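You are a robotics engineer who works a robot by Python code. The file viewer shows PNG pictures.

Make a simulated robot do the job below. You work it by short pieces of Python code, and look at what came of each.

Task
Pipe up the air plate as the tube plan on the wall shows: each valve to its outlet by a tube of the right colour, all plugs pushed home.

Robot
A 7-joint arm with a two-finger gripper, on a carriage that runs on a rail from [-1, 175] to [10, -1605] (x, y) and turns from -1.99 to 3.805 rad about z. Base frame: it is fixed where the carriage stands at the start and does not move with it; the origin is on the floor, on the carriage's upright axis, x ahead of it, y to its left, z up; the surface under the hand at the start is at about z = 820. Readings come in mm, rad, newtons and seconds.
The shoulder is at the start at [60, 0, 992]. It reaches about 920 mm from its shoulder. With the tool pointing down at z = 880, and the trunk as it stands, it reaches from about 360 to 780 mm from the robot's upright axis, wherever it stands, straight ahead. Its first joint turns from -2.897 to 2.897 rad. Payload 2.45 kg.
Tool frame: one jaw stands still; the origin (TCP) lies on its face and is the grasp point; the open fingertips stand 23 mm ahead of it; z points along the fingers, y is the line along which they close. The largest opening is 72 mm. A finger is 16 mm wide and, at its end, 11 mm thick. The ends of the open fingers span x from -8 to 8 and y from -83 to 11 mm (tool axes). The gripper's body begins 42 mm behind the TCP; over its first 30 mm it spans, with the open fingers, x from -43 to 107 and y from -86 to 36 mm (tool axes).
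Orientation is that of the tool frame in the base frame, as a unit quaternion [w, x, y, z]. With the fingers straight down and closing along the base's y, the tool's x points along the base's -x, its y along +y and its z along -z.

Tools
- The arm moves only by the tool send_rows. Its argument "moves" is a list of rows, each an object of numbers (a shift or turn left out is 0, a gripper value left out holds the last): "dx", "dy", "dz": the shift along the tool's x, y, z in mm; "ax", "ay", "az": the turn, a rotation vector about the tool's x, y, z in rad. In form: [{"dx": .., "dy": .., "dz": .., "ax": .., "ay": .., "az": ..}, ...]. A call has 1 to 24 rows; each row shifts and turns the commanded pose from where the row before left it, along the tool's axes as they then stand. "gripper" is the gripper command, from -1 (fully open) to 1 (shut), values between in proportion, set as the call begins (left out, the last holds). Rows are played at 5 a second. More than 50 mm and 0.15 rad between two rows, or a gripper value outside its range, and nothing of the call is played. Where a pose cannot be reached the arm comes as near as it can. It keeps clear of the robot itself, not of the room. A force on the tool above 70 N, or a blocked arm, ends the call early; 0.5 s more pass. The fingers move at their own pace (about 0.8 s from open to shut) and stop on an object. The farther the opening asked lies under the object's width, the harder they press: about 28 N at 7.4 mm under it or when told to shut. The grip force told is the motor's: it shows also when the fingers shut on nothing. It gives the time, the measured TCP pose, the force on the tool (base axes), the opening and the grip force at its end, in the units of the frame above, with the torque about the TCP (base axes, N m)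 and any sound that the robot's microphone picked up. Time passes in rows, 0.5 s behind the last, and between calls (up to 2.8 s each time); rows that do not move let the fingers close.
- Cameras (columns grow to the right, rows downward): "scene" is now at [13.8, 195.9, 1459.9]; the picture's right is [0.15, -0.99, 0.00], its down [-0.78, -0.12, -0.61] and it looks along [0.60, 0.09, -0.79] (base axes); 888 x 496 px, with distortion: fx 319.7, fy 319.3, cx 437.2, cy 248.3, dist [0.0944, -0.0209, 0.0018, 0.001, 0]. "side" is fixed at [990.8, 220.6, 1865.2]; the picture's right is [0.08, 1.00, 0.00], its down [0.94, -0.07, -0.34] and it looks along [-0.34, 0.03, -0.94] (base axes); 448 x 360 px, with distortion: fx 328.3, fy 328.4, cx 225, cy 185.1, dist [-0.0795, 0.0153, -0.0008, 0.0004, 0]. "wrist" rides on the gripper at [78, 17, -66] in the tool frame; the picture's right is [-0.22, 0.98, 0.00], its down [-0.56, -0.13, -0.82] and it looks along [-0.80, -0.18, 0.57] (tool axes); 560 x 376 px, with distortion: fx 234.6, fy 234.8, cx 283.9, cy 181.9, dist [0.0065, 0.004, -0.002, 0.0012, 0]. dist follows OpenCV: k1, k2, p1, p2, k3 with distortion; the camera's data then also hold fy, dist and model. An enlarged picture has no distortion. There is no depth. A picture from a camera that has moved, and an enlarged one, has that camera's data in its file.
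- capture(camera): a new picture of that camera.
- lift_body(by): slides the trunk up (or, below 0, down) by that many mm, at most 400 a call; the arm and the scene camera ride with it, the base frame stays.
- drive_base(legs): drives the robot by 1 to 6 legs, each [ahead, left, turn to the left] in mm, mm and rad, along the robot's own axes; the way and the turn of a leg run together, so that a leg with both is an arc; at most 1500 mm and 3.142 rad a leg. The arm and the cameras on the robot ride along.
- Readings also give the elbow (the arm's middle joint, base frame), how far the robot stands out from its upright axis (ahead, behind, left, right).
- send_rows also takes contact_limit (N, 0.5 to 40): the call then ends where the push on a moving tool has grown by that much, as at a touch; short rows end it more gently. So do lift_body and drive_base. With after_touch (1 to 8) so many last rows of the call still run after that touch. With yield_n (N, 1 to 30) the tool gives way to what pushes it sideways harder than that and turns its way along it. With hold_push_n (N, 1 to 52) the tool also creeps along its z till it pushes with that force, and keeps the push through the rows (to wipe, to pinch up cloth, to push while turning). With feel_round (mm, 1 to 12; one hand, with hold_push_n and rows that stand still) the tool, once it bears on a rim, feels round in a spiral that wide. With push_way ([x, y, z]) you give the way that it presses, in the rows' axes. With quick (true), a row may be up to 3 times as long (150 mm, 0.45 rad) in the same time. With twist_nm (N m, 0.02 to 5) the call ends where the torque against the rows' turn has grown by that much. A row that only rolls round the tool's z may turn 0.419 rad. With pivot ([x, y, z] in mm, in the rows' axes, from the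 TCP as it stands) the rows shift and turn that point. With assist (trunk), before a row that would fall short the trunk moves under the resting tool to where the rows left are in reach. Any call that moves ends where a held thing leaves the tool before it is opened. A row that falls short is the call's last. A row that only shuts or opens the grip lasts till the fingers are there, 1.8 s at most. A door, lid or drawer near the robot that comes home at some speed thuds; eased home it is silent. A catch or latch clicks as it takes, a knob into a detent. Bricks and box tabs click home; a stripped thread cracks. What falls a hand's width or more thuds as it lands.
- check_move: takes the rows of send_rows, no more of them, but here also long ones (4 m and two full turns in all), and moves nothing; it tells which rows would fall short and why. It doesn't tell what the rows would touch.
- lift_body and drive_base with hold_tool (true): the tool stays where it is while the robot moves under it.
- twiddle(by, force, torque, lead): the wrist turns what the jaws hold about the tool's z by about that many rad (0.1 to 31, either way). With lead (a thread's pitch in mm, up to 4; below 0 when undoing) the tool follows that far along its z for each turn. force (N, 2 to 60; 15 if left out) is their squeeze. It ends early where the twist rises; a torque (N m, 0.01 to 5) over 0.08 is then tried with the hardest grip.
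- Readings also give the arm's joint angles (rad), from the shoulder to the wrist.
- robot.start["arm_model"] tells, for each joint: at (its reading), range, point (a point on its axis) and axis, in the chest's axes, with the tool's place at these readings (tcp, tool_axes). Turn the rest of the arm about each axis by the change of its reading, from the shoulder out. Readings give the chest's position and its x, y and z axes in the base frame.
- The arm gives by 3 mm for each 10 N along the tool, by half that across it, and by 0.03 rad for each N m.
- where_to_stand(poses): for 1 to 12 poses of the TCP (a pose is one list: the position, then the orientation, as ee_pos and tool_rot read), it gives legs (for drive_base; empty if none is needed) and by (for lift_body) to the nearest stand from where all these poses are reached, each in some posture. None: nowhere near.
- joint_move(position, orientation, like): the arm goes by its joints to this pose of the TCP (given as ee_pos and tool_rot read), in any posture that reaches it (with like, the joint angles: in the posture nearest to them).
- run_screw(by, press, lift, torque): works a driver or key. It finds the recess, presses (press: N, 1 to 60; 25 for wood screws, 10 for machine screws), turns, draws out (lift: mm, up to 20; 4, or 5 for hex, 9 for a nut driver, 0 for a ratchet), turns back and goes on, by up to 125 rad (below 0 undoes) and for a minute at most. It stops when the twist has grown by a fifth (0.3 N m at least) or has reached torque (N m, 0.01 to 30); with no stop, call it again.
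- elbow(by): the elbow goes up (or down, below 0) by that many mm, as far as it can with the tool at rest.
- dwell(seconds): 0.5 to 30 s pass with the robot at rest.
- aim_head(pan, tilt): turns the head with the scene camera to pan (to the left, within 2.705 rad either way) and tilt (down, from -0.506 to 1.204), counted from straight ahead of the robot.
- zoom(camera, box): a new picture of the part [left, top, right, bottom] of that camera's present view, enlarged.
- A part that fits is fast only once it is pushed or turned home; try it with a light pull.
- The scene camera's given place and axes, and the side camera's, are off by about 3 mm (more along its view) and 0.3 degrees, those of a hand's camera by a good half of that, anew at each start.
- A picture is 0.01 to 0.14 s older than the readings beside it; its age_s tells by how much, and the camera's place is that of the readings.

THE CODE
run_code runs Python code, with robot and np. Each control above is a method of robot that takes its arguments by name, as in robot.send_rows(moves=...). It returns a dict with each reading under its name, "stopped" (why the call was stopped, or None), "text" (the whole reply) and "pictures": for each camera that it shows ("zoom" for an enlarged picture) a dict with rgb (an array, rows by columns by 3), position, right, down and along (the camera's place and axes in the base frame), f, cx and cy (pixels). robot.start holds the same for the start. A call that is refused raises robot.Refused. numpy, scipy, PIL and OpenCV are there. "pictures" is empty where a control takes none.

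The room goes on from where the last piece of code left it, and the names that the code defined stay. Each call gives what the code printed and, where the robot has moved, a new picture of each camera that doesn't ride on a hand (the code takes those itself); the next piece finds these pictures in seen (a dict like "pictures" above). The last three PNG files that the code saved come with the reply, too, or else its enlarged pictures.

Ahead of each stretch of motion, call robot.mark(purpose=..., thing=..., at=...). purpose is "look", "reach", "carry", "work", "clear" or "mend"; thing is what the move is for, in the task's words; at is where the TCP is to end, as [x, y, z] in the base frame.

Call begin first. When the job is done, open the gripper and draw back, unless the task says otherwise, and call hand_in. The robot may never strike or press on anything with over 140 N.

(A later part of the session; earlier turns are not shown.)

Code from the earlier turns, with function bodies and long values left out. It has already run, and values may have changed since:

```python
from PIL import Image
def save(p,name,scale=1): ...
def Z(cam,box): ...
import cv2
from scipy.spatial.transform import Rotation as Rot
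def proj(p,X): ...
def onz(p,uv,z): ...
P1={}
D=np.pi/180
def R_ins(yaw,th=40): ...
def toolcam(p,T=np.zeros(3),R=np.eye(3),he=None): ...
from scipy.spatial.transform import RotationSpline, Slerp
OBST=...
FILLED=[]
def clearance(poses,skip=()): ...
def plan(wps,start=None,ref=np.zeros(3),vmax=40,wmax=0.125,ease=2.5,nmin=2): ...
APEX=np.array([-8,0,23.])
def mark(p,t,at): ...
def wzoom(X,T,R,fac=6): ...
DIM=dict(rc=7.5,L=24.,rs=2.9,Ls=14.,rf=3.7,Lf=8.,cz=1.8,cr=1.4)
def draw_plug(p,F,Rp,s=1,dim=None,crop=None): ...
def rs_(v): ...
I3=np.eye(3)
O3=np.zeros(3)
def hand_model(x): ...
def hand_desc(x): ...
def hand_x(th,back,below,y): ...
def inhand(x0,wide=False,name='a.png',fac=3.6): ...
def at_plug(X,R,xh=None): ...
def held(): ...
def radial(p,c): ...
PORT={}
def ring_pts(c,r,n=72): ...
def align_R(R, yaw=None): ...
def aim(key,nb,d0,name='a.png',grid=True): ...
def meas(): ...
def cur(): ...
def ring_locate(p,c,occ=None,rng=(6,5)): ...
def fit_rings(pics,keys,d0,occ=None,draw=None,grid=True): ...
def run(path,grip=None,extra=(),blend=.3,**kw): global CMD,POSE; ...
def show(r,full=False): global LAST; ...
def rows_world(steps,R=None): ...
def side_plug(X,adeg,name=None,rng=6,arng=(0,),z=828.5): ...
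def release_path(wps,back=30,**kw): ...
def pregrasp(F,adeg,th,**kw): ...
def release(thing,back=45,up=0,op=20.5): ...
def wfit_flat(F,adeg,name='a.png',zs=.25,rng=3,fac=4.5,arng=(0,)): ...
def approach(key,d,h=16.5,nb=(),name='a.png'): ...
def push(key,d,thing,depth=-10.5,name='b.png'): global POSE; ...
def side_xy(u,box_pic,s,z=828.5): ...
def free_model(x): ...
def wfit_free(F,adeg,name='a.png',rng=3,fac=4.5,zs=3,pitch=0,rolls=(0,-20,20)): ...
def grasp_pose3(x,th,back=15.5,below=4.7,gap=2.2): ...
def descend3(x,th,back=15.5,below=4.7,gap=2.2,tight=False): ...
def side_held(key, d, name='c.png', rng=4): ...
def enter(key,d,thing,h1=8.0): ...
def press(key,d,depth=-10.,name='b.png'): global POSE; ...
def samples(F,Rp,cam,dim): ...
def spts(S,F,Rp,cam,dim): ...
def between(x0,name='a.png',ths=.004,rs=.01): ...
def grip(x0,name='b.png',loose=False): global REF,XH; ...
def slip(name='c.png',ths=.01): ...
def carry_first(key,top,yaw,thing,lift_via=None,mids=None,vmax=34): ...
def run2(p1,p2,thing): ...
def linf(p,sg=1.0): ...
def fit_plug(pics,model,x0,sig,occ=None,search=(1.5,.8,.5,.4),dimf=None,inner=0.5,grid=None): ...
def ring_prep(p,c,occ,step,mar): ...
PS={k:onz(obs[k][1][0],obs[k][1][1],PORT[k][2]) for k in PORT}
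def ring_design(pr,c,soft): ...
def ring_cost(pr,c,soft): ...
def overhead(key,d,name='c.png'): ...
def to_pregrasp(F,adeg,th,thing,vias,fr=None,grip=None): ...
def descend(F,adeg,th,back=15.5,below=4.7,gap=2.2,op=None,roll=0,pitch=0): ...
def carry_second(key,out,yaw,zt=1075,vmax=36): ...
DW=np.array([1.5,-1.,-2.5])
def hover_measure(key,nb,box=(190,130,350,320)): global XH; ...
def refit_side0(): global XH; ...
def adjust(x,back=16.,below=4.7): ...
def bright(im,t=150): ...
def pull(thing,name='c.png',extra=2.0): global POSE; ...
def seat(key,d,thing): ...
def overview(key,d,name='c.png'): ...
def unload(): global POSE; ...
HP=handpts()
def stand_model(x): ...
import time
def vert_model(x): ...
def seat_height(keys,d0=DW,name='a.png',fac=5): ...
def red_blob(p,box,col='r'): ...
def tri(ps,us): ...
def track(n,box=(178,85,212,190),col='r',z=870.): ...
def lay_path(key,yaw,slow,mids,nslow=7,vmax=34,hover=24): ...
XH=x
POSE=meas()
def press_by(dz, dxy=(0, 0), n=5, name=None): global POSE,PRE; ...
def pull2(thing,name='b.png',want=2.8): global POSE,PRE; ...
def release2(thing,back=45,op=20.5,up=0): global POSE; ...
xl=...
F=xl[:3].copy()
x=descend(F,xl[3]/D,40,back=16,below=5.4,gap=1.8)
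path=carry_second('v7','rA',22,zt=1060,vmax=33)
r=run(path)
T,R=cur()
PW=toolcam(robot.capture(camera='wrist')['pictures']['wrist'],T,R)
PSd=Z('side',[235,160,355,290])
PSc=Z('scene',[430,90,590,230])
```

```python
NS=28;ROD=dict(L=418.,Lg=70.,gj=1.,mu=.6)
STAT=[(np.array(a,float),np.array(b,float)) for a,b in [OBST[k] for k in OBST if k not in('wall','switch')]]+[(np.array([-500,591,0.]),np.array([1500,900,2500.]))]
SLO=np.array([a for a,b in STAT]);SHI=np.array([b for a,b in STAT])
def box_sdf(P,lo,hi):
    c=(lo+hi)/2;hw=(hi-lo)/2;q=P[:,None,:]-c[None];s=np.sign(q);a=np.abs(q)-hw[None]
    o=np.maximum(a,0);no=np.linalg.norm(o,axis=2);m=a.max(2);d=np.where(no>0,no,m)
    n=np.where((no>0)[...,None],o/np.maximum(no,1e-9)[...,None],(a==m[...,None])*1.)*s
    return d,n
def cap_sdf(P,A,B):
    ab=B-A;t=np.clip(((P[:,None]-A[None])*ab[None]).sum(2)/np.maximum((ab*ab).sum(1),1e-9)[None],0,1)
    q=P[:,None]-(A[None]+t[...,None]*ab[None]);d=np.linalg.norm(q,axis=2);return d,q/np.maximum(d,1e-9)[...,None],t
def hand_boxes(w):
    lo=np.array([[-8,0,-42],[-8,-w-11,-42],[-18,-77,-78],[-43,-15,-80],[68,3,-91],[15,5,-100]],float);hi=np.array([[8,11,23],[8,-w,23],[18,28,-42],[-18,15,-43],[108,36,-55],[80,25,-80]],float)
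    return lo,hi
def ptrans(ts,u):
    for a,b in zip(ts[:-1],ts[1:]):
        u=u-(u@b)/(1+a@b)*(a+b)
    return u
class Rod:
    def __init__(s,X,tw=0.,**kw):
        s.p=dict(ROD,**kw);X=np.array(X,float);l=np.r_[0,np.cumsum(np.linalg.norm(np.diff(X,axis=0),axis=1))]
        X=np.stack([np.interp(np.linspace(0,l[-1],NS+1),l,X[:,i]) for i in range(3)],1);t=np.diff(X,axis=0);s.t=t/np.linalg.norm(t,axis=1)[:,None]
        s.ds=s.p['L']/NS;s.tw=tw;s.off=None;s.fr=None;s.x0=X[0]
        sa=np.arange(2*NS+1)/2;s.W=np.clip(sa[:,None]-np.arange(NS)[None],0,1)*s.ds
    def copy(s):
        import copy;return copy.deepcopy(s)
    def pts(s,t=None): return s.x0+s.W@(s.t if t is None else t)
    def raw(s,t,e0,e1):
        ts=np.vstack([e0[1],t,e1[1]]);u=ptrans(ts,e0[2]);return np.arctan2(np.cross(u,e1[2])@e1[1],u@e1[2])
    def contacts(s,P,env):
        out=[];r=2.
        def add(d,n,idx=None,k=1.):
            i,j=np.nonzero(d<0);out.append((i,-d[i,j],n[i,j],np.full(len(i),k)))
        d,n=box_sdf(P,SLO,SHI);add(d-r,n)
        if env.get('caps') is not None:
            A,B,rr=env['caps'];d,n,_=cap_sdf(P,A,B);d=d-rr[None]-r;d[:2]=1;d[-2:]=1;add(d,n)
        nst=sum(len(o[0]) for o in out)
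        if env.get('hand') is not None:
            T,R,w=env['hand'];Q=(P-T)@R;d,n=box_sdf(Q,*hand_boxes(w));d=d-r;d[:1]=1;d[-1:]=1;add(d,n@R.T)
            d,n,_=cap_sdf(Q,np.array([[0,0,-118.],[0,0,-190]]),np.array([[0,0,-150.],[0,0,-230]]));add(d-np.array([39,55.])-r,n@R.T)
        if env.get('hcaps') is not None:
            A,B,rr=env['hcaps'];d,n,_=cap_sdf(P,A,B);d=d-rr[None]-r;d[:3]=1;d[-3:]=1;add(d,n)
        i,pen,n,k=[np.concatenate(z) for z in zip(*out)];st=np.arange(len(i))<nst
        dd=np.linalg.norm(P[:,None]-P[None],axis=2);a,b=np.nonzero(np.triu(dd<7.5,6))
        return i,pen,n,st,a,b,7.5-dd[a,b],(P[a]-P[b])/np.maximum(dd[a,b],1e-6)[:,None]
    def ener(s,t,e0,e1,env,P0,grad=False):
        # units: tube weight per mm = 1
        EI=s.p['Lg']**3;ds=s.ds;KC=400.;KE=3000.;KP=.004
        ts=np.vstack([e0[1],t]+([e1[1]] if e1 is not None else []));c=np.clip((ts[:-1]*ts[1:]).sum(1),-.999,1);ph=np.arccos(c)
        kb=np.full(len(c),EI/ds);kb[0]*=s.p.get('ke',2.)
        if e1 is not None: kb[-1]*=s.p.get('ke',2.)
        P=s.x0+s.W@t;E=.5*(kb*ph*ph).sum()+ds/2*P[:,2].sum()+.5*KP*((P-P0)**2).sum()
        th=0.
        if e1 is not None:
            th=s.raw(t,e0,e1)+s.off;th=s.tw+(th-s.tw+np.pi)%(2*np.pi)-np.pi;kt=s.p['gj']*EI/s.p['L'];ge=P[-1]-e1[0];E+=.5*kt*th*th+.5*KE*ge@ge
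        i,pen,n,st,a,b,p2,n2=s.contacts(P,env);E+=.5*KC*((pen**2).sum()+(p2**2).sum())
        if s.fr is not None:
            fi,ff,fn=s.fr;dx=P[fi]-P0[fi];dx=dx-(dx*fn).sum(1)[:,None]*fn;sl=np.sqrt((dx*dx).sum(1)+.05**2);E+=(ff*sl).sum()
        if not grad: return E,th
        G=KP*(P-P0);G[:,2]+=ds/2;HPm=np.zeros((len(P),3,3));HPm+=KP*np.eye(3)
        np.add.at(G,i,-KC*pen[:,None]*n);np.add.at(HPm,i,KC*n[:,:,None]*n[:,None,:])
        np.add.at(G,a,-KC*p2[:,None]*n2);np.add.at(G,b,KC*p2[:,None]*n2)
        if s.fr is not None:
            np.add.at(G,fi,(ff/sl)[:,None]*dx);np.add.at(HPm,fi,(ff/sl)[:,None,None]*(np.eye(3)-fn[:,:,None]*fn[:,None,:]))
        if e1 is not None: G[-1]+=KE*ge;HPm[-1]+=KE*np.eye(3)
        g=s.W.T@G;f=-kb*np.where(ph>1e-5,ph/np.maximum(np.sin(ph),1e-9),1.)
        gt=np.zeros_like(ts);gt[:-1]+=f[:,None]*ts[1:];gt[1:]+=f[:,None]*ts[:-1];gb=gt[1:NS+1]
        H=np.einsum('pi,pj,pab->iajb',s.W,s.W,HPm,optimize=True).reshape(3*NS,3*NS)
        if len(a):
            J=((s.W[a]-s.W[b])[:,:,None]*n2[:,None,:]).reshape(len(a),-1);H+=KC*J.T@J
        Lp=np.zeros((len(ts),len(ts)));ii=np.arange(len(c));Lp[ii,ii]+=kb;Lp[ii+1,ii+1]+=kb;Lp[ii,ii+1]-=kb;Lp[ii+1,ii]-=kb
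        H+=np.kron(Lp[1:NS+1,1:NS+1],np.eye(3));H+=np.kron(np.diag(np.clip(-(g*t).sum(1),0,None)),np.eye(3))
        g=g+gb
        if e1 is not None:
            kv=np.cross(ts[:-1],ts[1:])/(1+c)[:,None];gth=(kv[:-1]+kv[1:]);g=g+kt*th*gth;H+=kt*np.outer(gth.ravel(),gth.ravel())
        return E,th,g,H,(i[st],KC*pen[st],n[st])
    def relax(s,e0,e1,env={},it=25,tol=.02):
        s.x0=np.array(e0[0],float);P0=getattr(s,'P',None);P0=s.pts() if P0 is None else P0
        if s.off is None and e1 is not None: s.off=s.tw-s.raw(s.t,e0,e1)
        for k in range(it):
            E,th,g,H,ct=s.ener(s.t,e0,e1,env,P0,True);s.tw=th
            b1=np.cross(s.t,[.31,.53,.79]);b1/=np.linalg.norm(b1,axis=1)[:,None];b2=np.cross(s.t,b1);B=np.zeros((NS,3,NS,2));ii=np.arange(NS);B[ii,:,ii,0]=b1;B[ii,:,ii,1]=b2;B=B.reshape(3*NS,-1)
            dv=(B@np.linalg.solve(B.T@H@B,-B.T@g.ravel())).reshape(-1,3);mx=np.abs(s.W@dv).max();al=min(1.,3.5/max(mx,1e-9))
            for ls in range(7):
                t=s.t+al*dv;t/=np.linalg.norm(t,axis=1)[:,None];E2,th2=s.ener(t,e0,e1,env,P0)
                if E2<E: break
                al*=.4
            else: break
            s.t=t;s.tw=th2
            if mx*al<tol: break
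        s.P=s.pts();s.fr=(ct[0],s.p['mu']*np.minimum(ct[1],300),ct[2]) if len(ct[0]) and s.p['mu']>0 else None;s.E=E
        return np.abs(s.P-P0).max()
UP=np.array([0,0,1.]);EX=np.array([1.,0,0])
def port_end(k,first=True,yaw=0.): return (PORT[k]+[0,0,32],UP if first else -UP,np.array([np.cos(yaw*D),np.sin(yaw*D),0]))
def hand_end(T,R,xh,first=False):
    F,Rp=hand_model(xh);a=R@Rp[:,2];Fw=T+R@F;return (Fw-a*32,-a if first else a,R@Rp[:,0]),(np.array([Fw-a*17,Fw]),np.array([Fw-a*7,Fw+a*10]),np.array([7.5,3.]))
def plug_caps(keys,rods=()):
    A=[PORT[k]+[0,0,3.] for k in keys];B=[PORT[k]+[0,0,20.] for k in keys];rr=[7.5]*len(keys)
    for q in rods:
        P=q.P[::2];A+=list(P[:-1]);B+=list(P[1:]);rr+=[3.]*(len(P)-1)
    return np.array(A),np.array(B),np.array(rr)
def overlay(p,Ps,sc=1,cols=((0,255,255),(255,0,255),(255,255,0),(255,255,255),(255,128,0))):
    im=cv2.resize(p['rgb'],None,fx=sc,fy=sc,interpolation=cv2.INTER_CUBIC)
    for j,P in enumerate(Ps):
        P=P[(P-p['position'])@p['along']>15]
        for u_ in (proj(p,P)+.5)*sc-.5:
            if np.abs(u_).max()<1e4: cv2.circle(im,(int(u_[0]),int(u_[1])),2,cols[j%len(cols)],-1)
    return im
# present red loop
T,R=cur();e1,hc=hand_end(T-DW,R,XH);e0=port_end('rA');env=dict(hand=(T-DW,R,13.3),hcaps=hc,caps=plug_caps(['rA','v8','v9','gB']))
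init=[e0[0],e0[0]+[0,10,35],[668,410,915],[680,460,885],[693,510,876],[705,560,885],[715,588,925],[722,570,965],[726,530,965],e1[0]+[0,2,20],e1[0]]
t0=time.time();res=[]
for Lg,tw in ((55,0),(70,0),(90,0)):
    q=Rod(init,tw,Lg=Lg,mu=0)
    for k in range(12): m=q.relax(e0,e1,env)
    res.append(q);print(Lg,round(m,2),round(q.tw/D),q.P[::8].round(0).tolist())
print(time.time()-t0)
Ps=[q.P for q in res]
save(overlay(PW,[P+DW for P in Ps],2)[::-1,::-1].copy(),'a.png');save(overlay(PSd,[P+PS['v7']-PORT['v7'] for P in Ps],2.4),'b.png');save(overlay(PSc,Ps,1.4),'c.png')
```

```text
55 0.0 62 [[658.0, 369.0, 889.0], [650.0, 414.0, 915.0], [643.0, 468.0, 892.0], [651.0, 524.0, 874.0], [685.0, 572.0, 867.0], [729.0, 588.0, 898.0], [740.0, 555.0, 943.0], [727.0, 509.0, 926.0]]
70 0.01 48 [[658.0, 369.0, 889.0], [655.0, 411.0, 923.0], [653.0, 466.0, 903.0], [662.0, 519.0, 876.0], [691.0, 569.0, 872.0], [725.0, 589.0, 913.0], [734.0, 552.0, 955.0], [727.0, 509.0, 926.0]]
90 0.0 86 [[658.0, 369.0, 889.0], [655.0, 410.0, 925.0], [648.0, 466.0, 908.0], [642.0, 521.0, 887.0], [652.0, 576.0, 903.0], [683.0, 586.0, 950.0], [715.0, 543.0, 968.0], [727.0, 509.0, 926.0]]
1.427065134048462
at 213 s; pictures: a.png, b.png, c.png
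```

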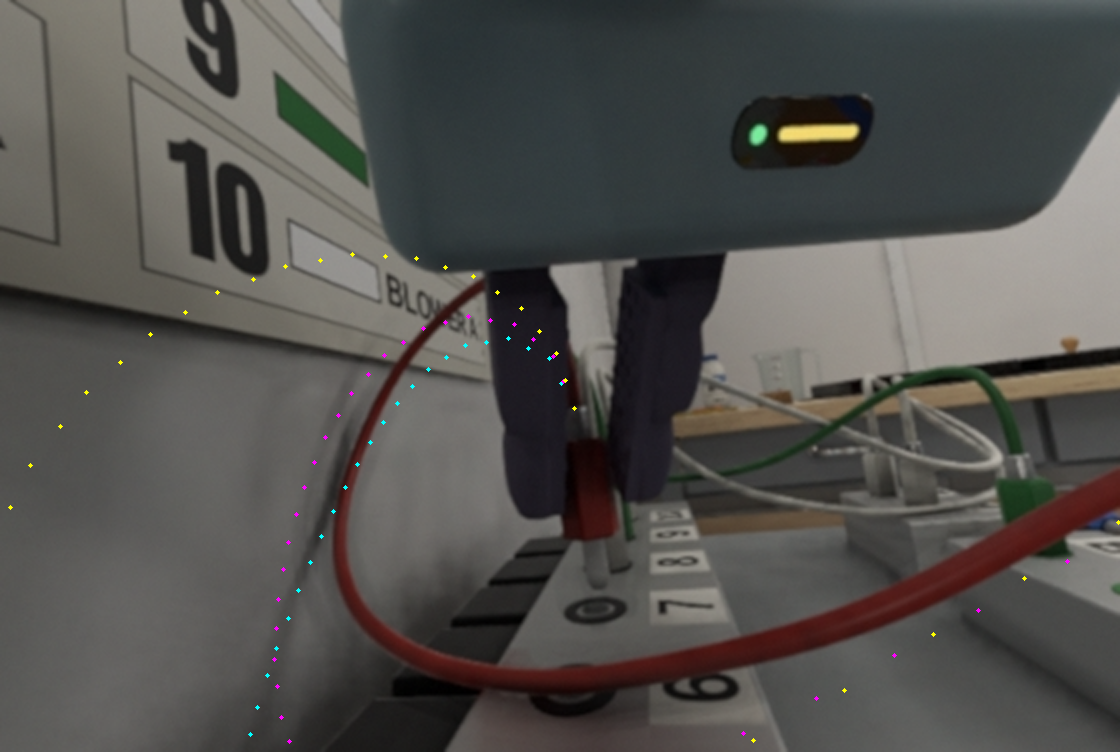

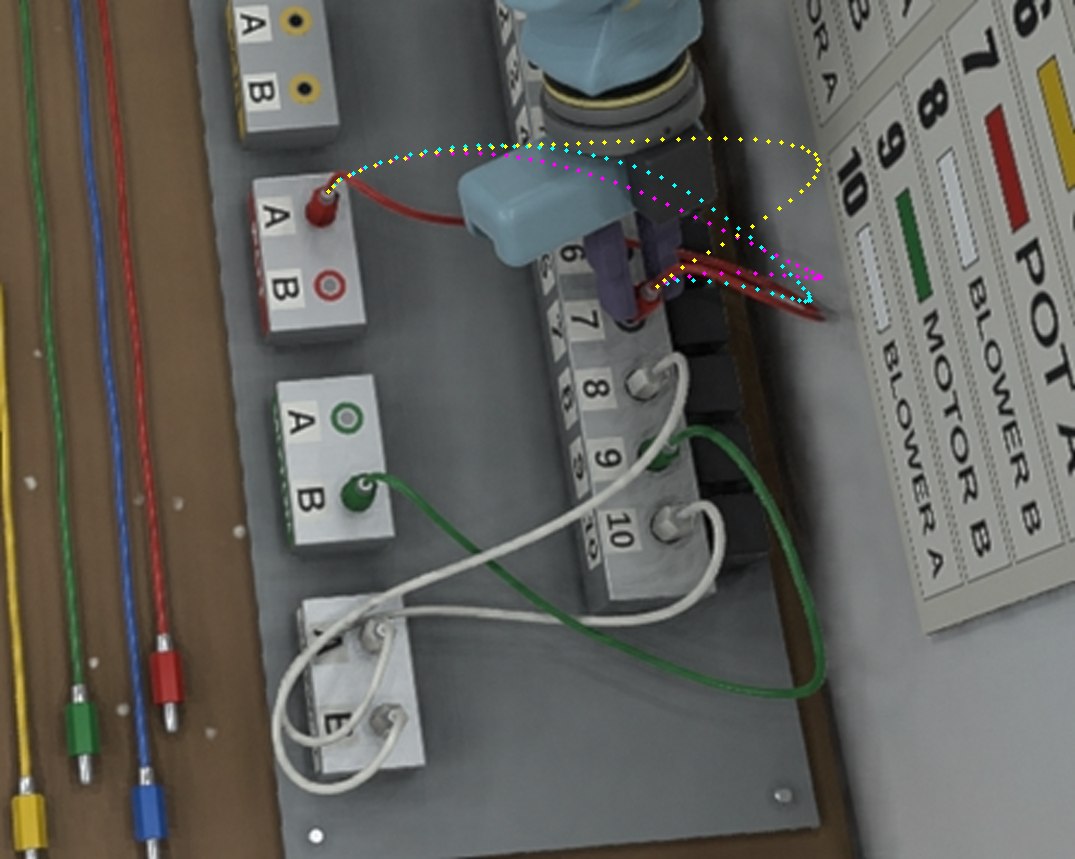

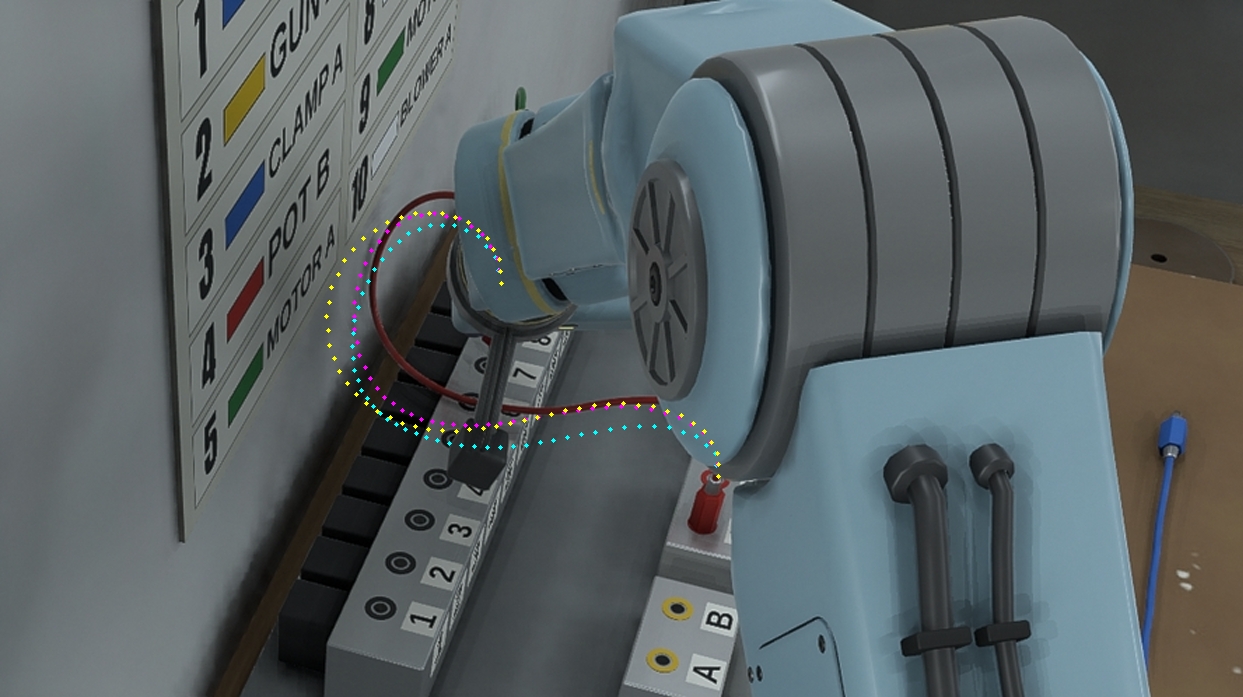

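```python
PSc2=Z('scene',[480,100,760,340])
un=lambda pts,s:(np.array(pts,float)+.5)/s-.5
fl=lambda pts:np.array([559,375])-un(pts,2)
oS=PS['v7']-PORT['v7']
OBS={'red':[(PW,fl([(484,286),(440,320),(400,370),(365,430),(345,490),(340,550),(352,600),(390,645),(450,672),(560,682),(700,662),(850,617),(1000,553),(1110,492)]),DW),
 (PSd,un([(333,180),(345,176),(380,200),(420,215),(460,220),(630,243),(700,260),(760,283),(820,318),(760,298),(700,270),(670,275)],2.4),oS),
 (PSc,un([(518,222),(480,228),(445,260),(428,310),(432,370),(455,410),(500,445),(540,460),(620,469),(680,462),(750,457)],1.6),P1['v7']-PORT['v7'])],
 'green':[(PSd,un([(365,478),(390,481),(430,520),(490,565),(570,620),(660,665),(740,688),(800,692),(821,670),(815,610),(795,540),(765,475),(730,440),(700,430),(678,438)],2.4),oS),
 (PW,fl([(1017,450),(1008,415),(985,383),(950,372),(900,388),(850,415),(800,448),(750,466),(680,478)]),DW),
 (PSc2,un([(437,170),(440,140),(430,127),(400,123),(360,117),(320,95),(292,60),(286,26),(286,60),(289,100)],1.5),P1['v7']-PORT['v7'])]}
def obs_err(P,obs):
    es=[]
    for p,us,off in obs:
        c=p['position'];ry=np.array([onz(p,u_,c[2]-1.)-c for u_ in us]);ry/=np.linalg.norm(ry,axis=1)[:,None]
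        Pf=np.stack([np.interp(np.linspace(0,len(P)-1,400),np.arange(len(P)),P[:,i]) for i in range(3)],1)+off-c
        es.append(np.linalg.norm(np.cross(Pf[None],ry[:,None]),axis=2).min(1))
    return np.concatenate(es)
def ext(e,x,sg): return (e[0]+sg*e[1]*x,e[1],e[2])
ginit=[PORT['gB']+[0,0,32],[805,378,920],[830,420,905],[870,480,885],[900,545,900],[870,580,940],[820,555,965],[797,518,940],PORT['v9']+[0,0,32]]
def fit_one(name,Lg,gj,xe,L,tw,mu=0):
    if name=='red': a,b,ini,en=e0,e1,init,env
    else: a,b,ini,en=port_end('gB'),port_end('v9',False),ginit,{}
    q=Rod(ini,tw*D,Lg=Lg,gj=gj,L=L-2*xe,mu=mu);a2,b2=ext(a,xe,1),ext(b,xe,-1)
    for k in range(8):
        if q.relax(a2,b2,en)<.2: break
    P=np.vstack([a[0],q.P,b[0]]);return np.sqrt((obs_err(P,OBS[name])**2).mean()),q,P
t0=time.time();tab=[]
for Lg in (55,65,75,88):
  for xe in (0,10):
    for gj in (.15,.5,1.):
        row=[]
        for nm in ('red','green'):
            es=[(fit_one(nm,Lg,gj,xe,418,tw)[0],tw) for tw in (-180,-120,-60,0,60,120,180)];row.append(min(es))
        print(Lg,xe,gj,[(round(a,1),b) for a,b in row],flush=True)
    if time.time()-t0>200: break
print(time.time()-t0)
```

```text
55 0 0.15 [(np.float64(19.9), 180), (np.float64(19.7), -120)]
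55 0 0.5 [(np.float64(11.8), 120), (np.float64(19.7), 0)]
55 0 1.0 [(np.float64(10.8), 60), (np.float64(19.9), 0)]
55 10 0.15 [(np.float64(15.8), 180), (np.float64(19.3), -120)]
55 10 0.5 [(np.float64(6.9), 120), (np.float64(19.4), -120)]
55 10 1.0 [(np.float64(6.9), 60), (np.float64(19.4), 0)]
65 0 0.15 [(np.float64(23.1), 180), (np.float64(16.6), -120)]
65 0 0.5 [(np.float64(10.1), 60), (np.float64(16.6), 0)]
65 0 1.0 [(np.float64(5.8), 60), (np.float64(16.8), 0)]
65 10 0.15 [(np.float64(19.6), 180), (np.float64(16.7), -60)]
65 10 0.5 [(np.float64(10.1), 60), (np.float64(16.8), -180)]
65 10 1.0 [(np.float64(6.6), 60), (np.float64(16.6), -120)]
75 0 0.15 [(np.float64(24.8), 180), (np.float64(13.4), -120)]
75 0 0.5 [(np.float64(11.3), 120), (np.float64(13.4), 0)]
75 0 1.0 [(np.float64(7.9), 60), (np.float64(13.9), 60)]
75 10 0.15 [(np.float64(21.3), 180), (np.float64(10.7), -180)]
75 10 0.5 [(np.float64(9.8), 120), (np.float64(10.7), 0)]
75 10 1.0 [(np.float64(8.4), 60), (np.float64(10.1), 0)]
88 0 0.15 [(np.float64(21.8), 180), (np.float64(21.8), -180)]
88 0 0.5 [(np.float64(20.1), 60), (np.float64(10.1), -120)]
88 0 1.0 [(np.float64(8.4), 60), (np.float64(10.7), -60)]
88 10 0.15 [(np.float64(17.5), 180), (np.float64(24.9), -180)]
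88 10 0.5 [(np.float64(16.4), 120), (np.float64(13.6), -180)]
88 10 1.0 [(np.float64(14.5), 60), (np.float64(14.7), -60)]
180.98061871528625
at 213 s; pictures: 664_zoom.png
```

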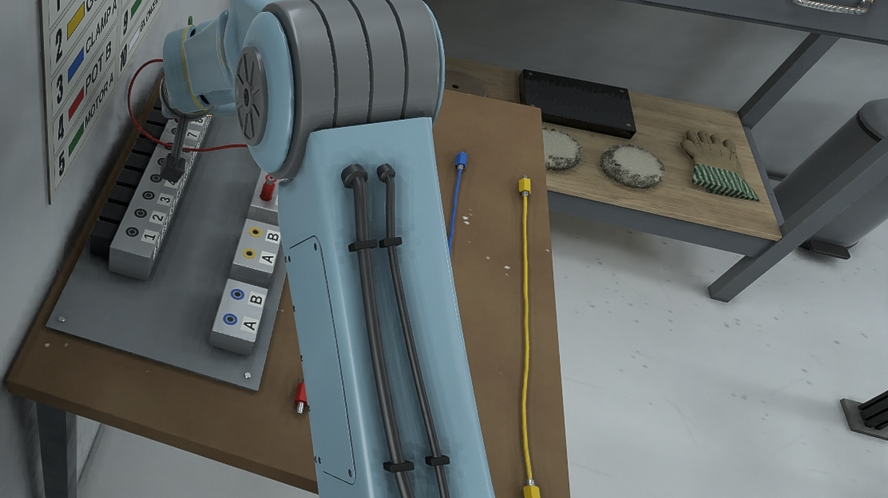

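```python
ROD.update(L=418.-16,Lg=72.,gj=1.,mu=.5);XE=8.
def dense(path,mm=7,rad=.08):
    out=[path[0]]
    for (a,Ra),(b,Rb) in zip(path[:-1],path[1:]):
        n=int(max(1,np.ceil(np.linalg.norm(b-a)/mm),np.ceil(Rot.from_matrix(Rb@Ra.T).magnitude()/rad)));sl=Slerp([0,1],Rot.from_matrix(np.array([Ra,Rb])))
        out+=[(a+(b-a)*(i+1)/n,sl((i+1)/n).as_matrix()) for i in range(n)]
    return out
def sim_path(q,e0,path,xh,caps=None,w=13.3,it=12,keep=None,mm=9):
    fr=[]
    for T,R in dense(path,mm):
        e1,hc=hand_end(T-DW,R,xh);en=dict(hand=(T-DW,R,w),hcaps=hc,caps=caps)
        for k in range(3):
            if q.relax(ext(e0,XE,1),ext(e1,XE,-1),en,it=it,tol=.05)<12: break
        fr.append((q.P.copy(),T-DW,R,q.tw))
    return fr
def settle(q,e0,e1,en={},n=10):
    for k in range(n):
        if q.relax(ext(e0,XE,1),ext(e1,XE,-1),en)<.3: break
    return q
from PIL import ImageDraw
def plot(sets,name=None,sc=.95,x0=330,x1=960,y0=0,y1=600):
    # top view (x down, y right) and side view (y right, z up)
    W=int((y1-y0)*sc);H=int((x1-x0)*sc);H2=int(330*sc);im=Image.new('RGB',(W,H+H2),'white');dr=ImageDraw.Draw(im)
    tp=lambda P:[((p[1]-y0)*sc,(p[0]-x0)*sc) for p in np.atleast_2d(P)];sd=lambda P:[((p[1]-y0)*sc,H+H2-(p[2]-815)*sc) for p in np.atleast_2d(P)]
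    for lo,hi in STAT[1:-1]:
        dr.rectangle(tp([lo,hi]),outline='gray');dr.rectangle(sd([[0,lo[1],hi[2]],[0,hi[1],815]]),outline='gray')
    for k,p in PORT.items():
        (a,b),=tp(p);dr.ellipse([a-7*sc,b-7*sc,a+7*sc,b+7*sc],outline='black',fill='black' if k in FILLED else None)
    for P,col,wd in sets:
        dr.line(tp(P),fill=col,width=wd);dr.line(sd(P),fill=col,width=wd)
    if name: im.save(name)
    return np.array(im)
def trail(fr,n=7):
    ix=np.linspace(0,len(fr)-1,n).astype(int);return [(fr[i][0],(int(255*j/(n-1)),int(170*(1-j/(n-1))),int(255*(1-j/(n-1)))),3 if j==n-1 else 1) for j,i in enumerate(ix)]+[(np.array([f[0][-1] for f in fr]),'black',1)]
PATH7=list(path);XH7=XH.copy();caps7=plug_caps(['rA','v8','v9','gB']);ims=[]
Tg,Rg=PATH7[0];eg,hc=hand_end(Tg-DW,Rg,XH7)
lay=[e0[0],e0[0]+[8,0,35],[700,360,930],[700,325,900],[640,280,850],[545,210,826],eg[0]+[20,11,0],eg[0]]
t0=time.time();Q7={}
for tw in (-90,0,90):
    q=settle(Rod(lay,tw*D),e0,eg,dict(caps=caps7));fr=sim_path(q,e0,PATH7,XH7,caps7);Q7[tw]=q
    print(tw,[round(f[3]/D) for f in fr[::8]],round(q.tw/D),'err',np.sqrt((obs_err(q.P,OBS['red'])**2).mean()).round(1),round(time.time()-t0))
    ims.append(plot(trail(fr),sc=.8))
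save(np.hstack(ims),'a.png')
```

```text
-90 [-106, -108, -93, -81, -94, -171, -66, -44, -35, -21, 0] 21 err 28.6 9
0 [-29, -32, -24, -29, -65, -128, -42, -33, -12, 4, 16] 26 err 19.1 19
90 [48, 42, 39, 19, -28, -80, -15, -14, -6, 12, 20] 23 err 7.6 29
at 213 s; pictures: a.png
```

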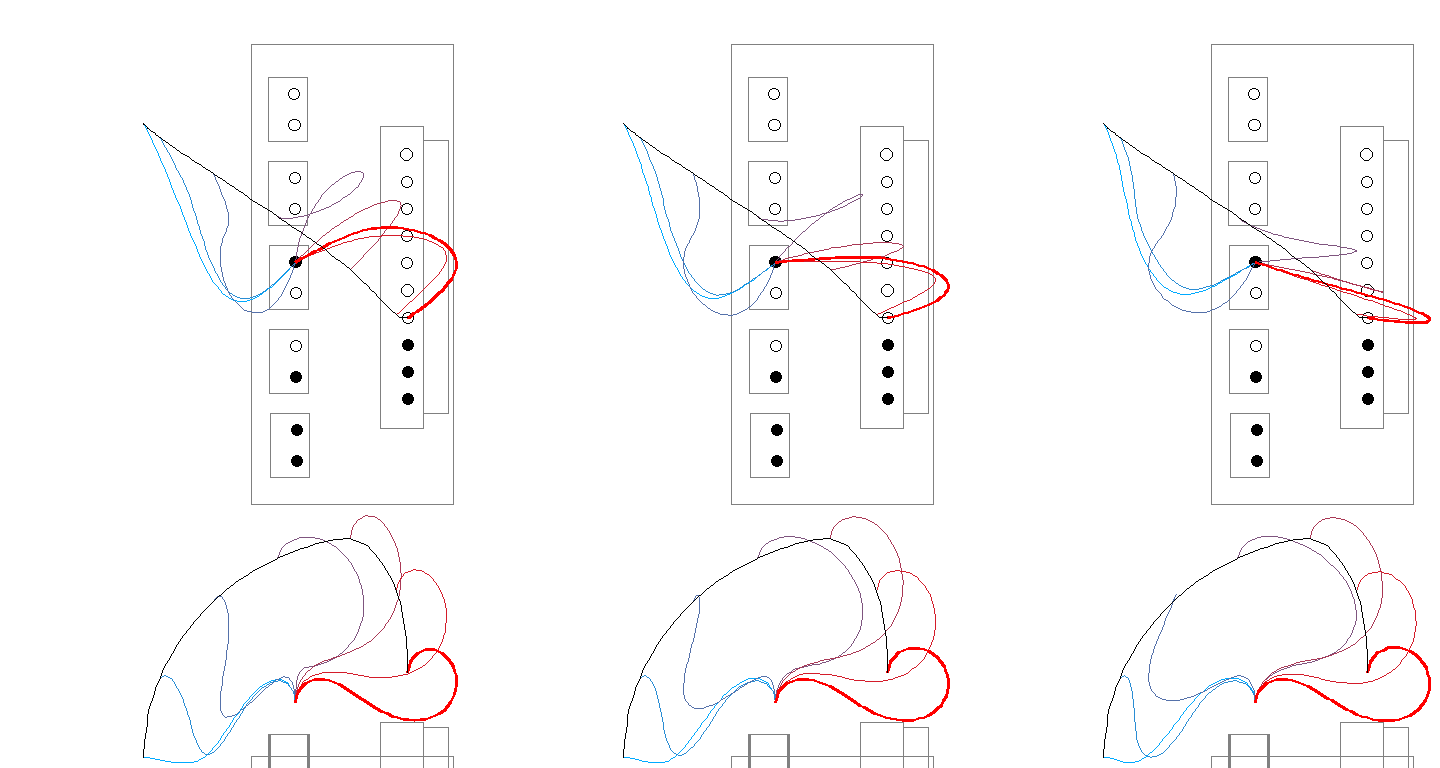

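```python
def cross_at(P,y=509.):
    out=[]
    for a,b in zip(P[:-1],P[1:]):
        if (a[1]-y)*(b[1]-y)<0: f=(y-a[1])/(b[1]-a[1]);c=a+f*(b-a);out.append((round(c[0]),round(c[2])))
    return out
def port_gaps(P,keys,h=45):
    o={}
    for k in keys:
        m=P[:,2]<PORT[k][2]+h
        if m.any():
            r=np.hypot(*(P[m,:2]-PORT[k][:2]).T).min()
            if r<22: o[k]=round(float(r),1)
    return o
T,R=cur();Pp=PORT['v7']+DW;ims=[];t0=time.time();print(cross_at(Q7[90].P))
for yw,lift in ((0,0),(45,0),(62,0),(62,35),(85,35)):
    Rw=align_R(R_ins(yw,XH[3]/D));Rm=Slerp([0,1],Rot.from_matrix(np.array([R,Rw])))
    pth=[(T,R),at_plug(Pp+[0,0,21+lift],Rm(.5).as_matrix()),at_plug(Pp+[0,0,21+lift*.7],Rw),at_plug(Pp+[0,0,21],Rw)]
    q=Q7[90].copy();fr=sim_path(q,e0,pth,XH,caps7);c1=cross_at(q.P)
    fr+=sim_path(q,e0,[pth[-1],at_plug(Pp,Rw)],XH,caps7,mm=4);c2=cross_at(q.P)
    e1_,_=hand_end(fr[-1][1],Rw,XH);settle(q,e0,e1_,dict(caps=plug_caps(['rA','v8','v9','v7'])));c3=cross_at(q.P)
    print(yw,lift,c1,c2,c3,round(q.tw/D),port_gaps(q.P[:-8],PORT),round(time.time()-t0))
    ims.append(plot(trail(fr,3)+[(q.P,'green',2)],sc=1.,x0=560,x1=860,y0=330))
save(np.hstack(ims),'a.png')
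```

```text
[(699, 878)]
0 0 [(699, 877)] [(699, 879)] [(699, 879)] 45 {'v6': 5.6, 'rA': 0.0} 1
45 0 [(698, 878)] [(697, 880)] [(697, 880)] 6 {'v6': 4.5, 'rA': 0.0} 1
62 0 [(698, 878)] [(695, 879)] [(695, 879)] -6 {'v6': 3.2, 'rA': 0.0} 2
62 35 [(679, 878)] [(678, 879)] [(678, 879)] 30 {'v5': 18.2, 'v6': 15.4, 'rA': 0.0} 3
85 35 [(664, 878)] [(664, 880)] [(664, 880)] 35 {'v5': 5.0, 'rA': 0.0} 5
at 213 s; pictures: a.png
```

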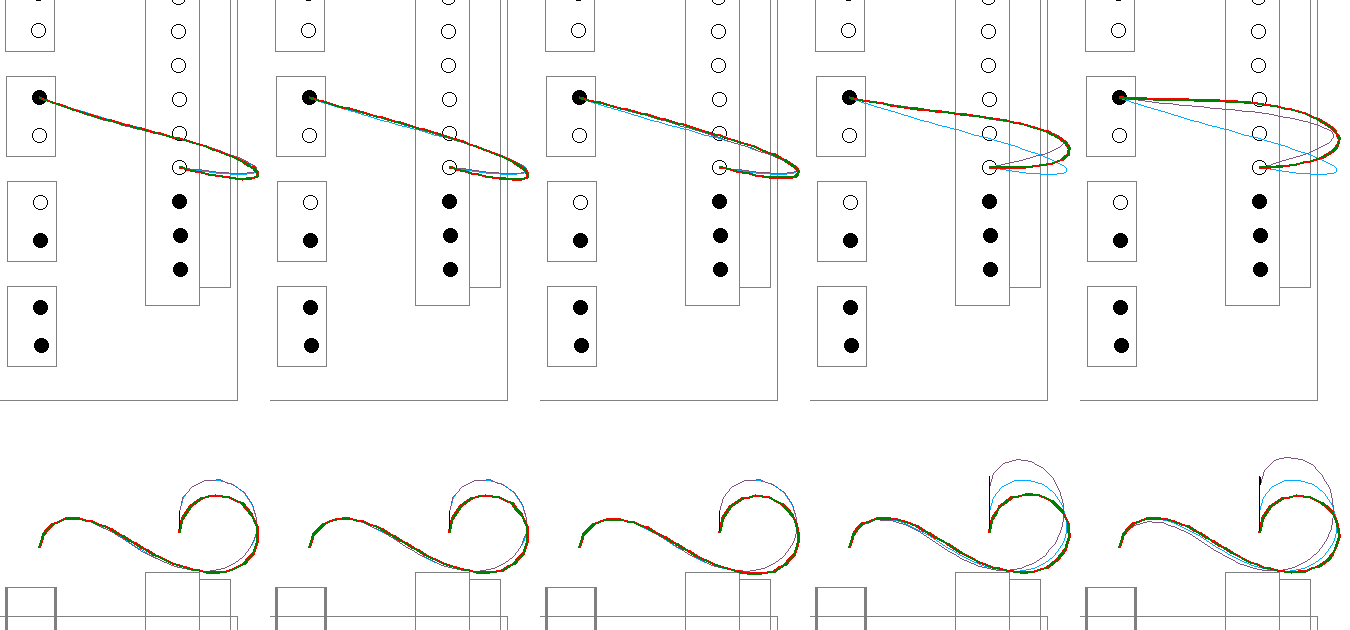

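```python
def isect(obsA,obsB):
    # points of A triangulated against the polyline of B
    (pa,ua,oa),(pb,ub,ob)=obsA,obsB;out=[]
    ubf=np.stack([np.interp(np.linspace(0,len(ub)-1,600),np.arange(len(ub)),ub[:,i]) for i in range(2)],1)
    for u_ in ua:
        c=pa['position'];ry=onz(pa,u_,c[2]-1.)-c;ry/=np.linalg.norm(ry);X=c+ry*np.linspace(30,1100,5400)[:,None]-oa;X=X[(X[:,2]>825)&(X[:,2]<1000)&(X[:,0]>600)&(X[:,0]<800)]
        dd=np.linalg.norm(proj(pb,X+ob)[:,None]-ubf[None],axis=2).min(1);out.append(np.r_[X[dd.argmin()],dd.min()])
    return np.array(out)
oA=OBS['red'][0];oB=OBS['red'][1]
print(isect((oA[0],oA[1][7:],oA[2]),(oB[0],oB[1][:9],oB[2])).round(1))
q=settle(Rod(lay,75*D),e0,eg,dict(caps=caps7));fr=sim_path(q,e0,PATH7,XH7,caps7);Q7[75]=q;print(cross_at(q.P))
ims=[]
for yw,lift,sh,mu in ((5,40,0,.5),(5,40,12,.5),(5,55,12,.5),(0,55,15,.5),(5,55,12,.9),(5,55,12,.25)):
    Rw=align_R(R_ins(yw,XH[3]/D));Rm=Slerp([0,1],Rot.from_matrix(np.array([R,Rw])))
    pth=plan([at_plug(Pp+[sh*.5,0,21+lift],Rm(.7).as_matrix()),at_plug(Pp+[sh,0,21+lift*.55],Rw),at_plug(Pp+[sh,0,25],Rw),at_plug(Pp+[0,0,21],Rw)],ref=hand_model(XH)[0],vmax=14,ease=1)
    q=Q7[75].copy();q.p['mu']=mu;fr=sim_path(q,e0,pth,XH,caps7);c1=cross_at(q.P)
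    fr+=sim_path(q,e0,[pth[-1],at_plug(Pp,Rw)],XH,caps7,mm=4);c2=cross_at(q.P)
    e1_,_=hand_end(fr[-1][1],Rw,XH);settle(q,e0,e1_,dict(caps=plug_caps(['rA','v8','v9','v7'])));c3=cross_at(q.P)
    print(yw,lift,sh,mu,c1,c2,c3,round(q.tw/D),port_gaps(q.P[:-8],PORT),clearance(pth))
```

```text
[[7.062e+02 5.542e+02 8.776e+02 1.000e-01]
 [6.981e+02 5.362e+02 8.757e+02 0.000e+00]
 [6.908e+02 5.119e+02 8.775e+02 1.000e-01]
 [6.872e+02 4.879e+02 8.822e+02 2.000e-01]
 [6.850e+02 4.661e+02 8.893e+02 2.000e-01]
 [6.838e+02 4.469e+02 8.976e+02 2.000e-01]
 [6.837e+02 4.339e+02 9.047e+02 4.000e-01]]
[(690, 878)]
5 40 0 0.5 [(698, 877)] [(696, 879)] [(696, 879)] 31 {'v6': 3.9, 'rA': 0.0} {'fing': (25.1, 'manif'), 'fing_p': (21.4, 'v8'), 'body': (25.7, 'wall'), 'body_p': (73.0, 'v8'), 'cam': (30.3, 'manif'), 'cam_p': (110.6, 'rA')}
5 40 12 0.5 [(701, 878)] [(700, 879)] [(700, 879)] 23 {'v6': 7.2, 'rA': 0.0} {'fing': (25.1, 'manif'), 'fing_p': (13.5, 'v8'), 'body': (25.7, 'wall'), 'body_p': (70.2, 'v8'), 'cam': (30.3, 'manif'), 'cam_p': (110.6, 'rA')}
5 55 12 0.5 [(702, 878)] [(701, 879)] [(701, 879)] 22 {'v6': 7.6, 'rA': 0.0} {'fing': (25.1, 'manif'), 'fing_p': (13.6, 'v8'), 'body': (25.7, 'wall'), 'body_p': (70.3, 'v8'), 'cam': (30.3, 'manif'), 'cam_p': (110.6, 'rA')}
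0 55 15 0.5 [(704, 877)] [(704, 879)] [(704, 879)] 22 {'v6': 10.1, 'rA': 0.0} {'fing': (25.1, 'manif'), 'fing_p': (9.9, 'v8'), 'body': (14.6, 'wall'), 'body_p': (69.2, 'v8'), 'cam': (30.3, 'manif'), 'cam_p': (110.6, 'rA')}
5 55 12 0.9 [(702, 878)] [(701, 879)] [(701, 879)] 22 {'v6': 7.8, 'rA': 0.0} {'fing': (25.1, 'manif'), 'fing_p': (13.6, 'v8'), 'body': (25.7, 'wall'), 'body_p': (70.3, 'v8'), 'cam': (30.3, 'manif'), 'cam_p': (110.6, 'rA')}
5 55 12 0.25 [(701, 878)] [(701, 879)] [(700, 879)] 23 {'v6': 7.2, 'rA': 0.0} {'fing': (25.1, 'manif'), 'fing_p': (13.6, 'v8'), 'body': (25.7, 'wall'), 'body_p': (70.3, 'v8'), 'cam': (30.3, 'manif'), 'cam_p': (110.6, 'rA')}
at 213 s; pictures: none, as the robot has not moved
```

```python
def arch(o,vv,side,tw,caps=None,mu=.3):
    a,b=port_end(o),port_end(vv,False);c=b[0]-a[0];n=np.cross(c,UP);n/=np.linalg.norm(n)
    s_=np.linspace(0,1,21)[:,None];up=np.sin(np.pi*s_)**.6*150
    X=a[0]+c*s_+up*UP;q=Rod(X,0.,mu=mu);q.x0=ext(a,XE,1)[0];q.off=tw*D-q.raw(q.t,a,b);q.tw=tw*D
    q2=Rod(a[0]+c*s_+up*(UP*.9+n*side*.4),0.,mu=mu);q.t=q2.t
    settle(q,a,b,dict(caps=caps),n=25);return q
ims=[];t0=time.time()
for o,vv in (('yB','v6'),('gA','v5'),('bA','v3'),('bB','v1')):
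    sets=[]
    for side,tw,col in ((1,0,'red'),(-1,0,'blue'),(1,120,'orange'),(-1,-120,'cyan'),(1,-120,'magenta'),(-1,120,'green')):
        q=arch(o,vv,side,tw);sets.append((q.P,col,2));print(o,vv,col,round(q.tw/D),{k:v_ for k,v_ in port_gaps(q.P,PORT,30).items()},q.P[28].round(0))
    ims.append(plot(sets,sc=1.1,x0=330,x1=900,y0=280))
print(time.time()-t0);save(np.hstack(ims),'a.png')
```

```text
yB v6 red 9 {'gA': 22.0} [739. 374. 868.]
yB v6 blue -9 {'v1': 17.7, 'v2': 11.2} [547. 513. 874.]
yB v6 orange 46 {} [715. 356. 862.]
yB v6 cyan -55 {'v2': 4.2, 'v3': 8.9} [535. 487. 874.]
yB v6 magenta -28 {'rB': 2.9} [748. 404. 862.]
yB v6 green 37 {'v2': 3.0} [569. 532. 874.]
gA v5 red 9 {'v9': 11.1, 'v10': 17.8} [805. 515. 874.]
gA v5 blue -9 {} [614. 373. 868.]
gA v5 orange 54 {'v8': 8.8, 'v9': 4.4} [818. 489. 874.]
gA v5 cyan -46 {} [639. 355. 862.]
gA v5 magenta -37 {'v9': 3.1} [783. 534. 874.]
gA v5 green 28 {'rA': 2.9} [605. 403. 862.]
bA v3 red 8 {'yB': 13.3} [601. 361. 871.]
bA v3 blue -8 {} [443. 522. 871.]
bA v3 orange 50 {'yB': 2.5} [578. 350. 865.]
bA v3 cyan -50 {} [433. 499. 865.]
bA v3 magenta -34 {'yA': 7.2, 'yB': 4.5} [612. 385. 865.]
bA v3 green 34 {} [468. 532. 865.]
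bB v1 red 9 {'yB': 4.5} [622. 412. 864.]
bB v1 blue -9 {} [390. 474. 864.]
bB v1 orange 43 {'yB': 9.8} [604. 381. 859.]
bB v1 cyan -42 {} [391. 438. 858.]
bB v1 magenta -29 {'v4': 9.9} [622. 446. 861.]
bB v1 green 23 {} [410. 505. 859.]
9.60257887840271
at 213 s; pictures: a.png
```

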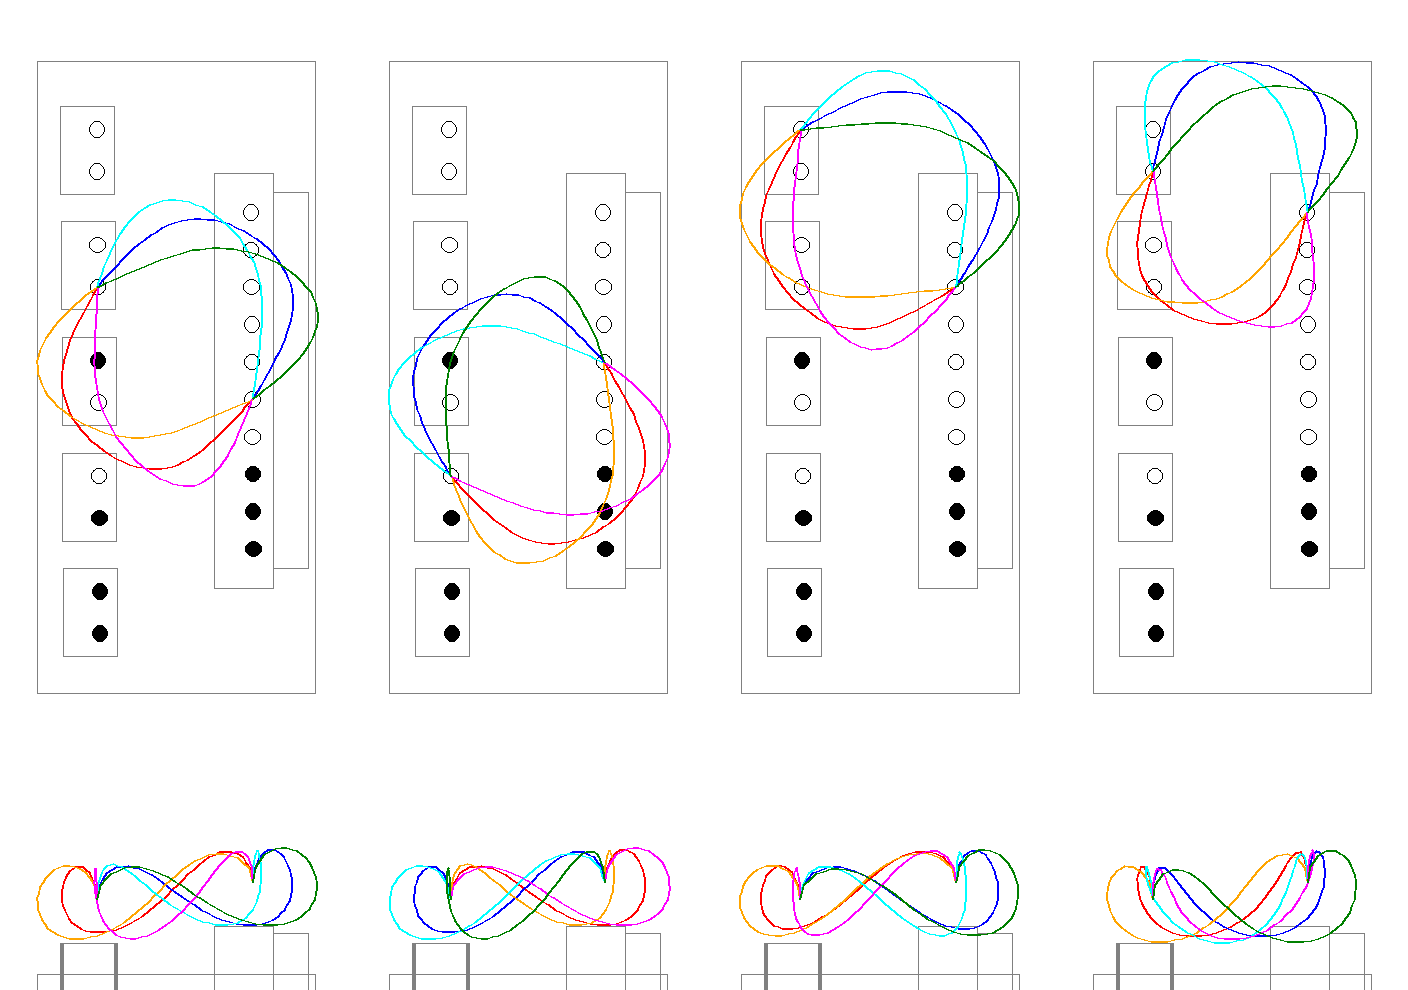

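```python
d=aim('v7',[],DW);u,v,sc,h,l=overhead('v7',d,name='b.png');overview('v7',d)
print(hand_desc(XH))
```

```text
d [ 3.65  0.45 -0.33] (0.712, [0.73]) F-port [-2.05 -1.98 18.96] axis [-0.007 -0.013 -1.   ]
  overhead: along -0.73 lateral -2.01 (shift 1.90 -0.90) score 35
  predicted top: along -2.28 lateral -0.80 (picture: up = along, 25 px/mm)
back 17.10 below 5.53 y -7.11 th 40.64 side 0.26 roll -1.3
at 213 s; pictures: a.png, b.png, c.png
```

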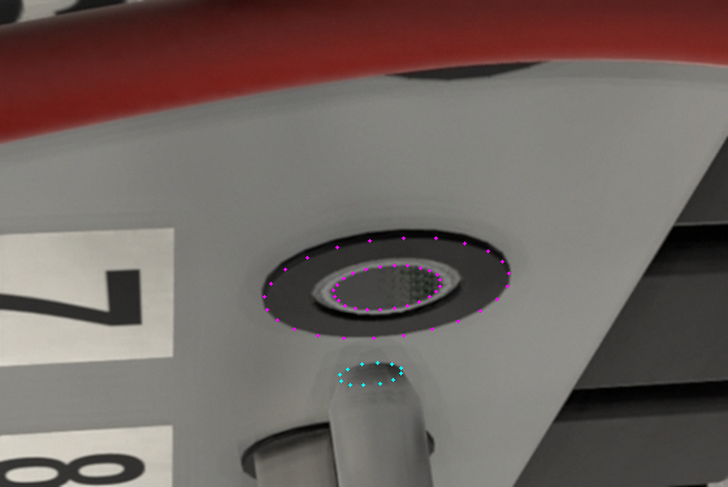

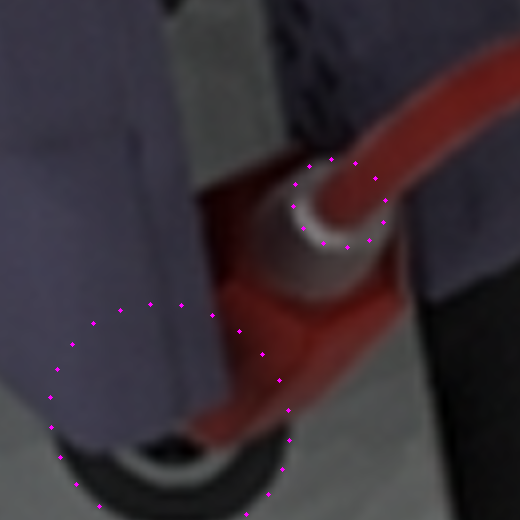

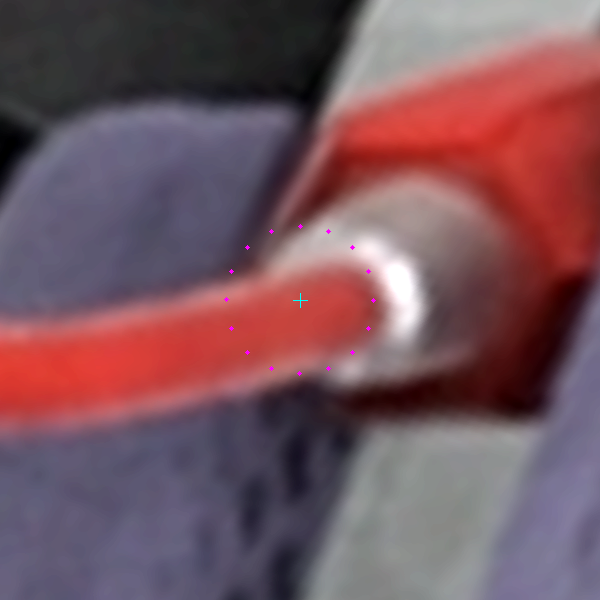

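```python
def seat2(key,d,thing,over=9.):
    global POSE
    r=enter(key,d,thing)
    if r['stopped'] or r['wrist_force'][2]>4.5:
        save(wzoom(hand_model(XH)[0],O3,I3,4),'b.png',1.3);print('NOT ENTERED');return False
    return seat3(key,thing,8+over)
def seat3(key,thing,dz):
    global POSE
    POSE=(meas()[0],POSE[1])
    r=press_by(dz)
    if 'snap' not in r['text']: save(wzoom(hand_model(XH)[0],O3,I3,4),'b.png',1.3);print('NO SNAP');return False
    r=pull2(thing)
    ok=r['mean force'][2]<-1.0 and 'pop' not in r['text']
    print('HOLDS' if ok else 'CHECK PULL')
    if key not in FILLED: FILLED.append(key)
    return ok
ok=seat2('v7',np.array([2.1,.2,0.]),'red plug into valve 7',over=10)
print(FILLED)
```

```text
clock 213.8 | pos [713.1, 513.0, 910.0] | force [-1.9, -0.8, 3.3] | torque [-0.08, 0.07, -0.01] | width 13.3 | force 27.8 | joint angles [-0.33, 0.885, -0.098, 1.36, -0.11, 0.237, 0.099]
   err [0.8 2.  0.1] [0. 0. 0.]
clock 215.2 | pos [712.4, 510.6, 900.1] | force [-5.9, -1.1, 19.7] | torque [-0.03, -0.13, -0.06] | width 13.3 | force 27.9 | joint angles [-0.335, 0.901, -0.105, 1.372, -0.099, 0.192, 0.115]
    None ['heard: snap']
   preload 8.1
clock 216.3 | pos [712.8, 510.7, 900.5] | force [-1.9, -1.0, 2.3] | torque [-0.02, 0.03, 0.01] | width 13.3 | force 27.7 | joint angles [-0.33, 0.897, -0.098, 1.365, -0.105, 0.215, 0.105]
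    None ['mean force: [-2.22, -1.03, 1.76]']
   k 2.43 up 9.3
CHECK PULL
['wB', 'wA', 'v10', 'gB', 'v9', 'v8', 'rA', 'v7']
at 216 s; pictures: scene, side, b.png
```

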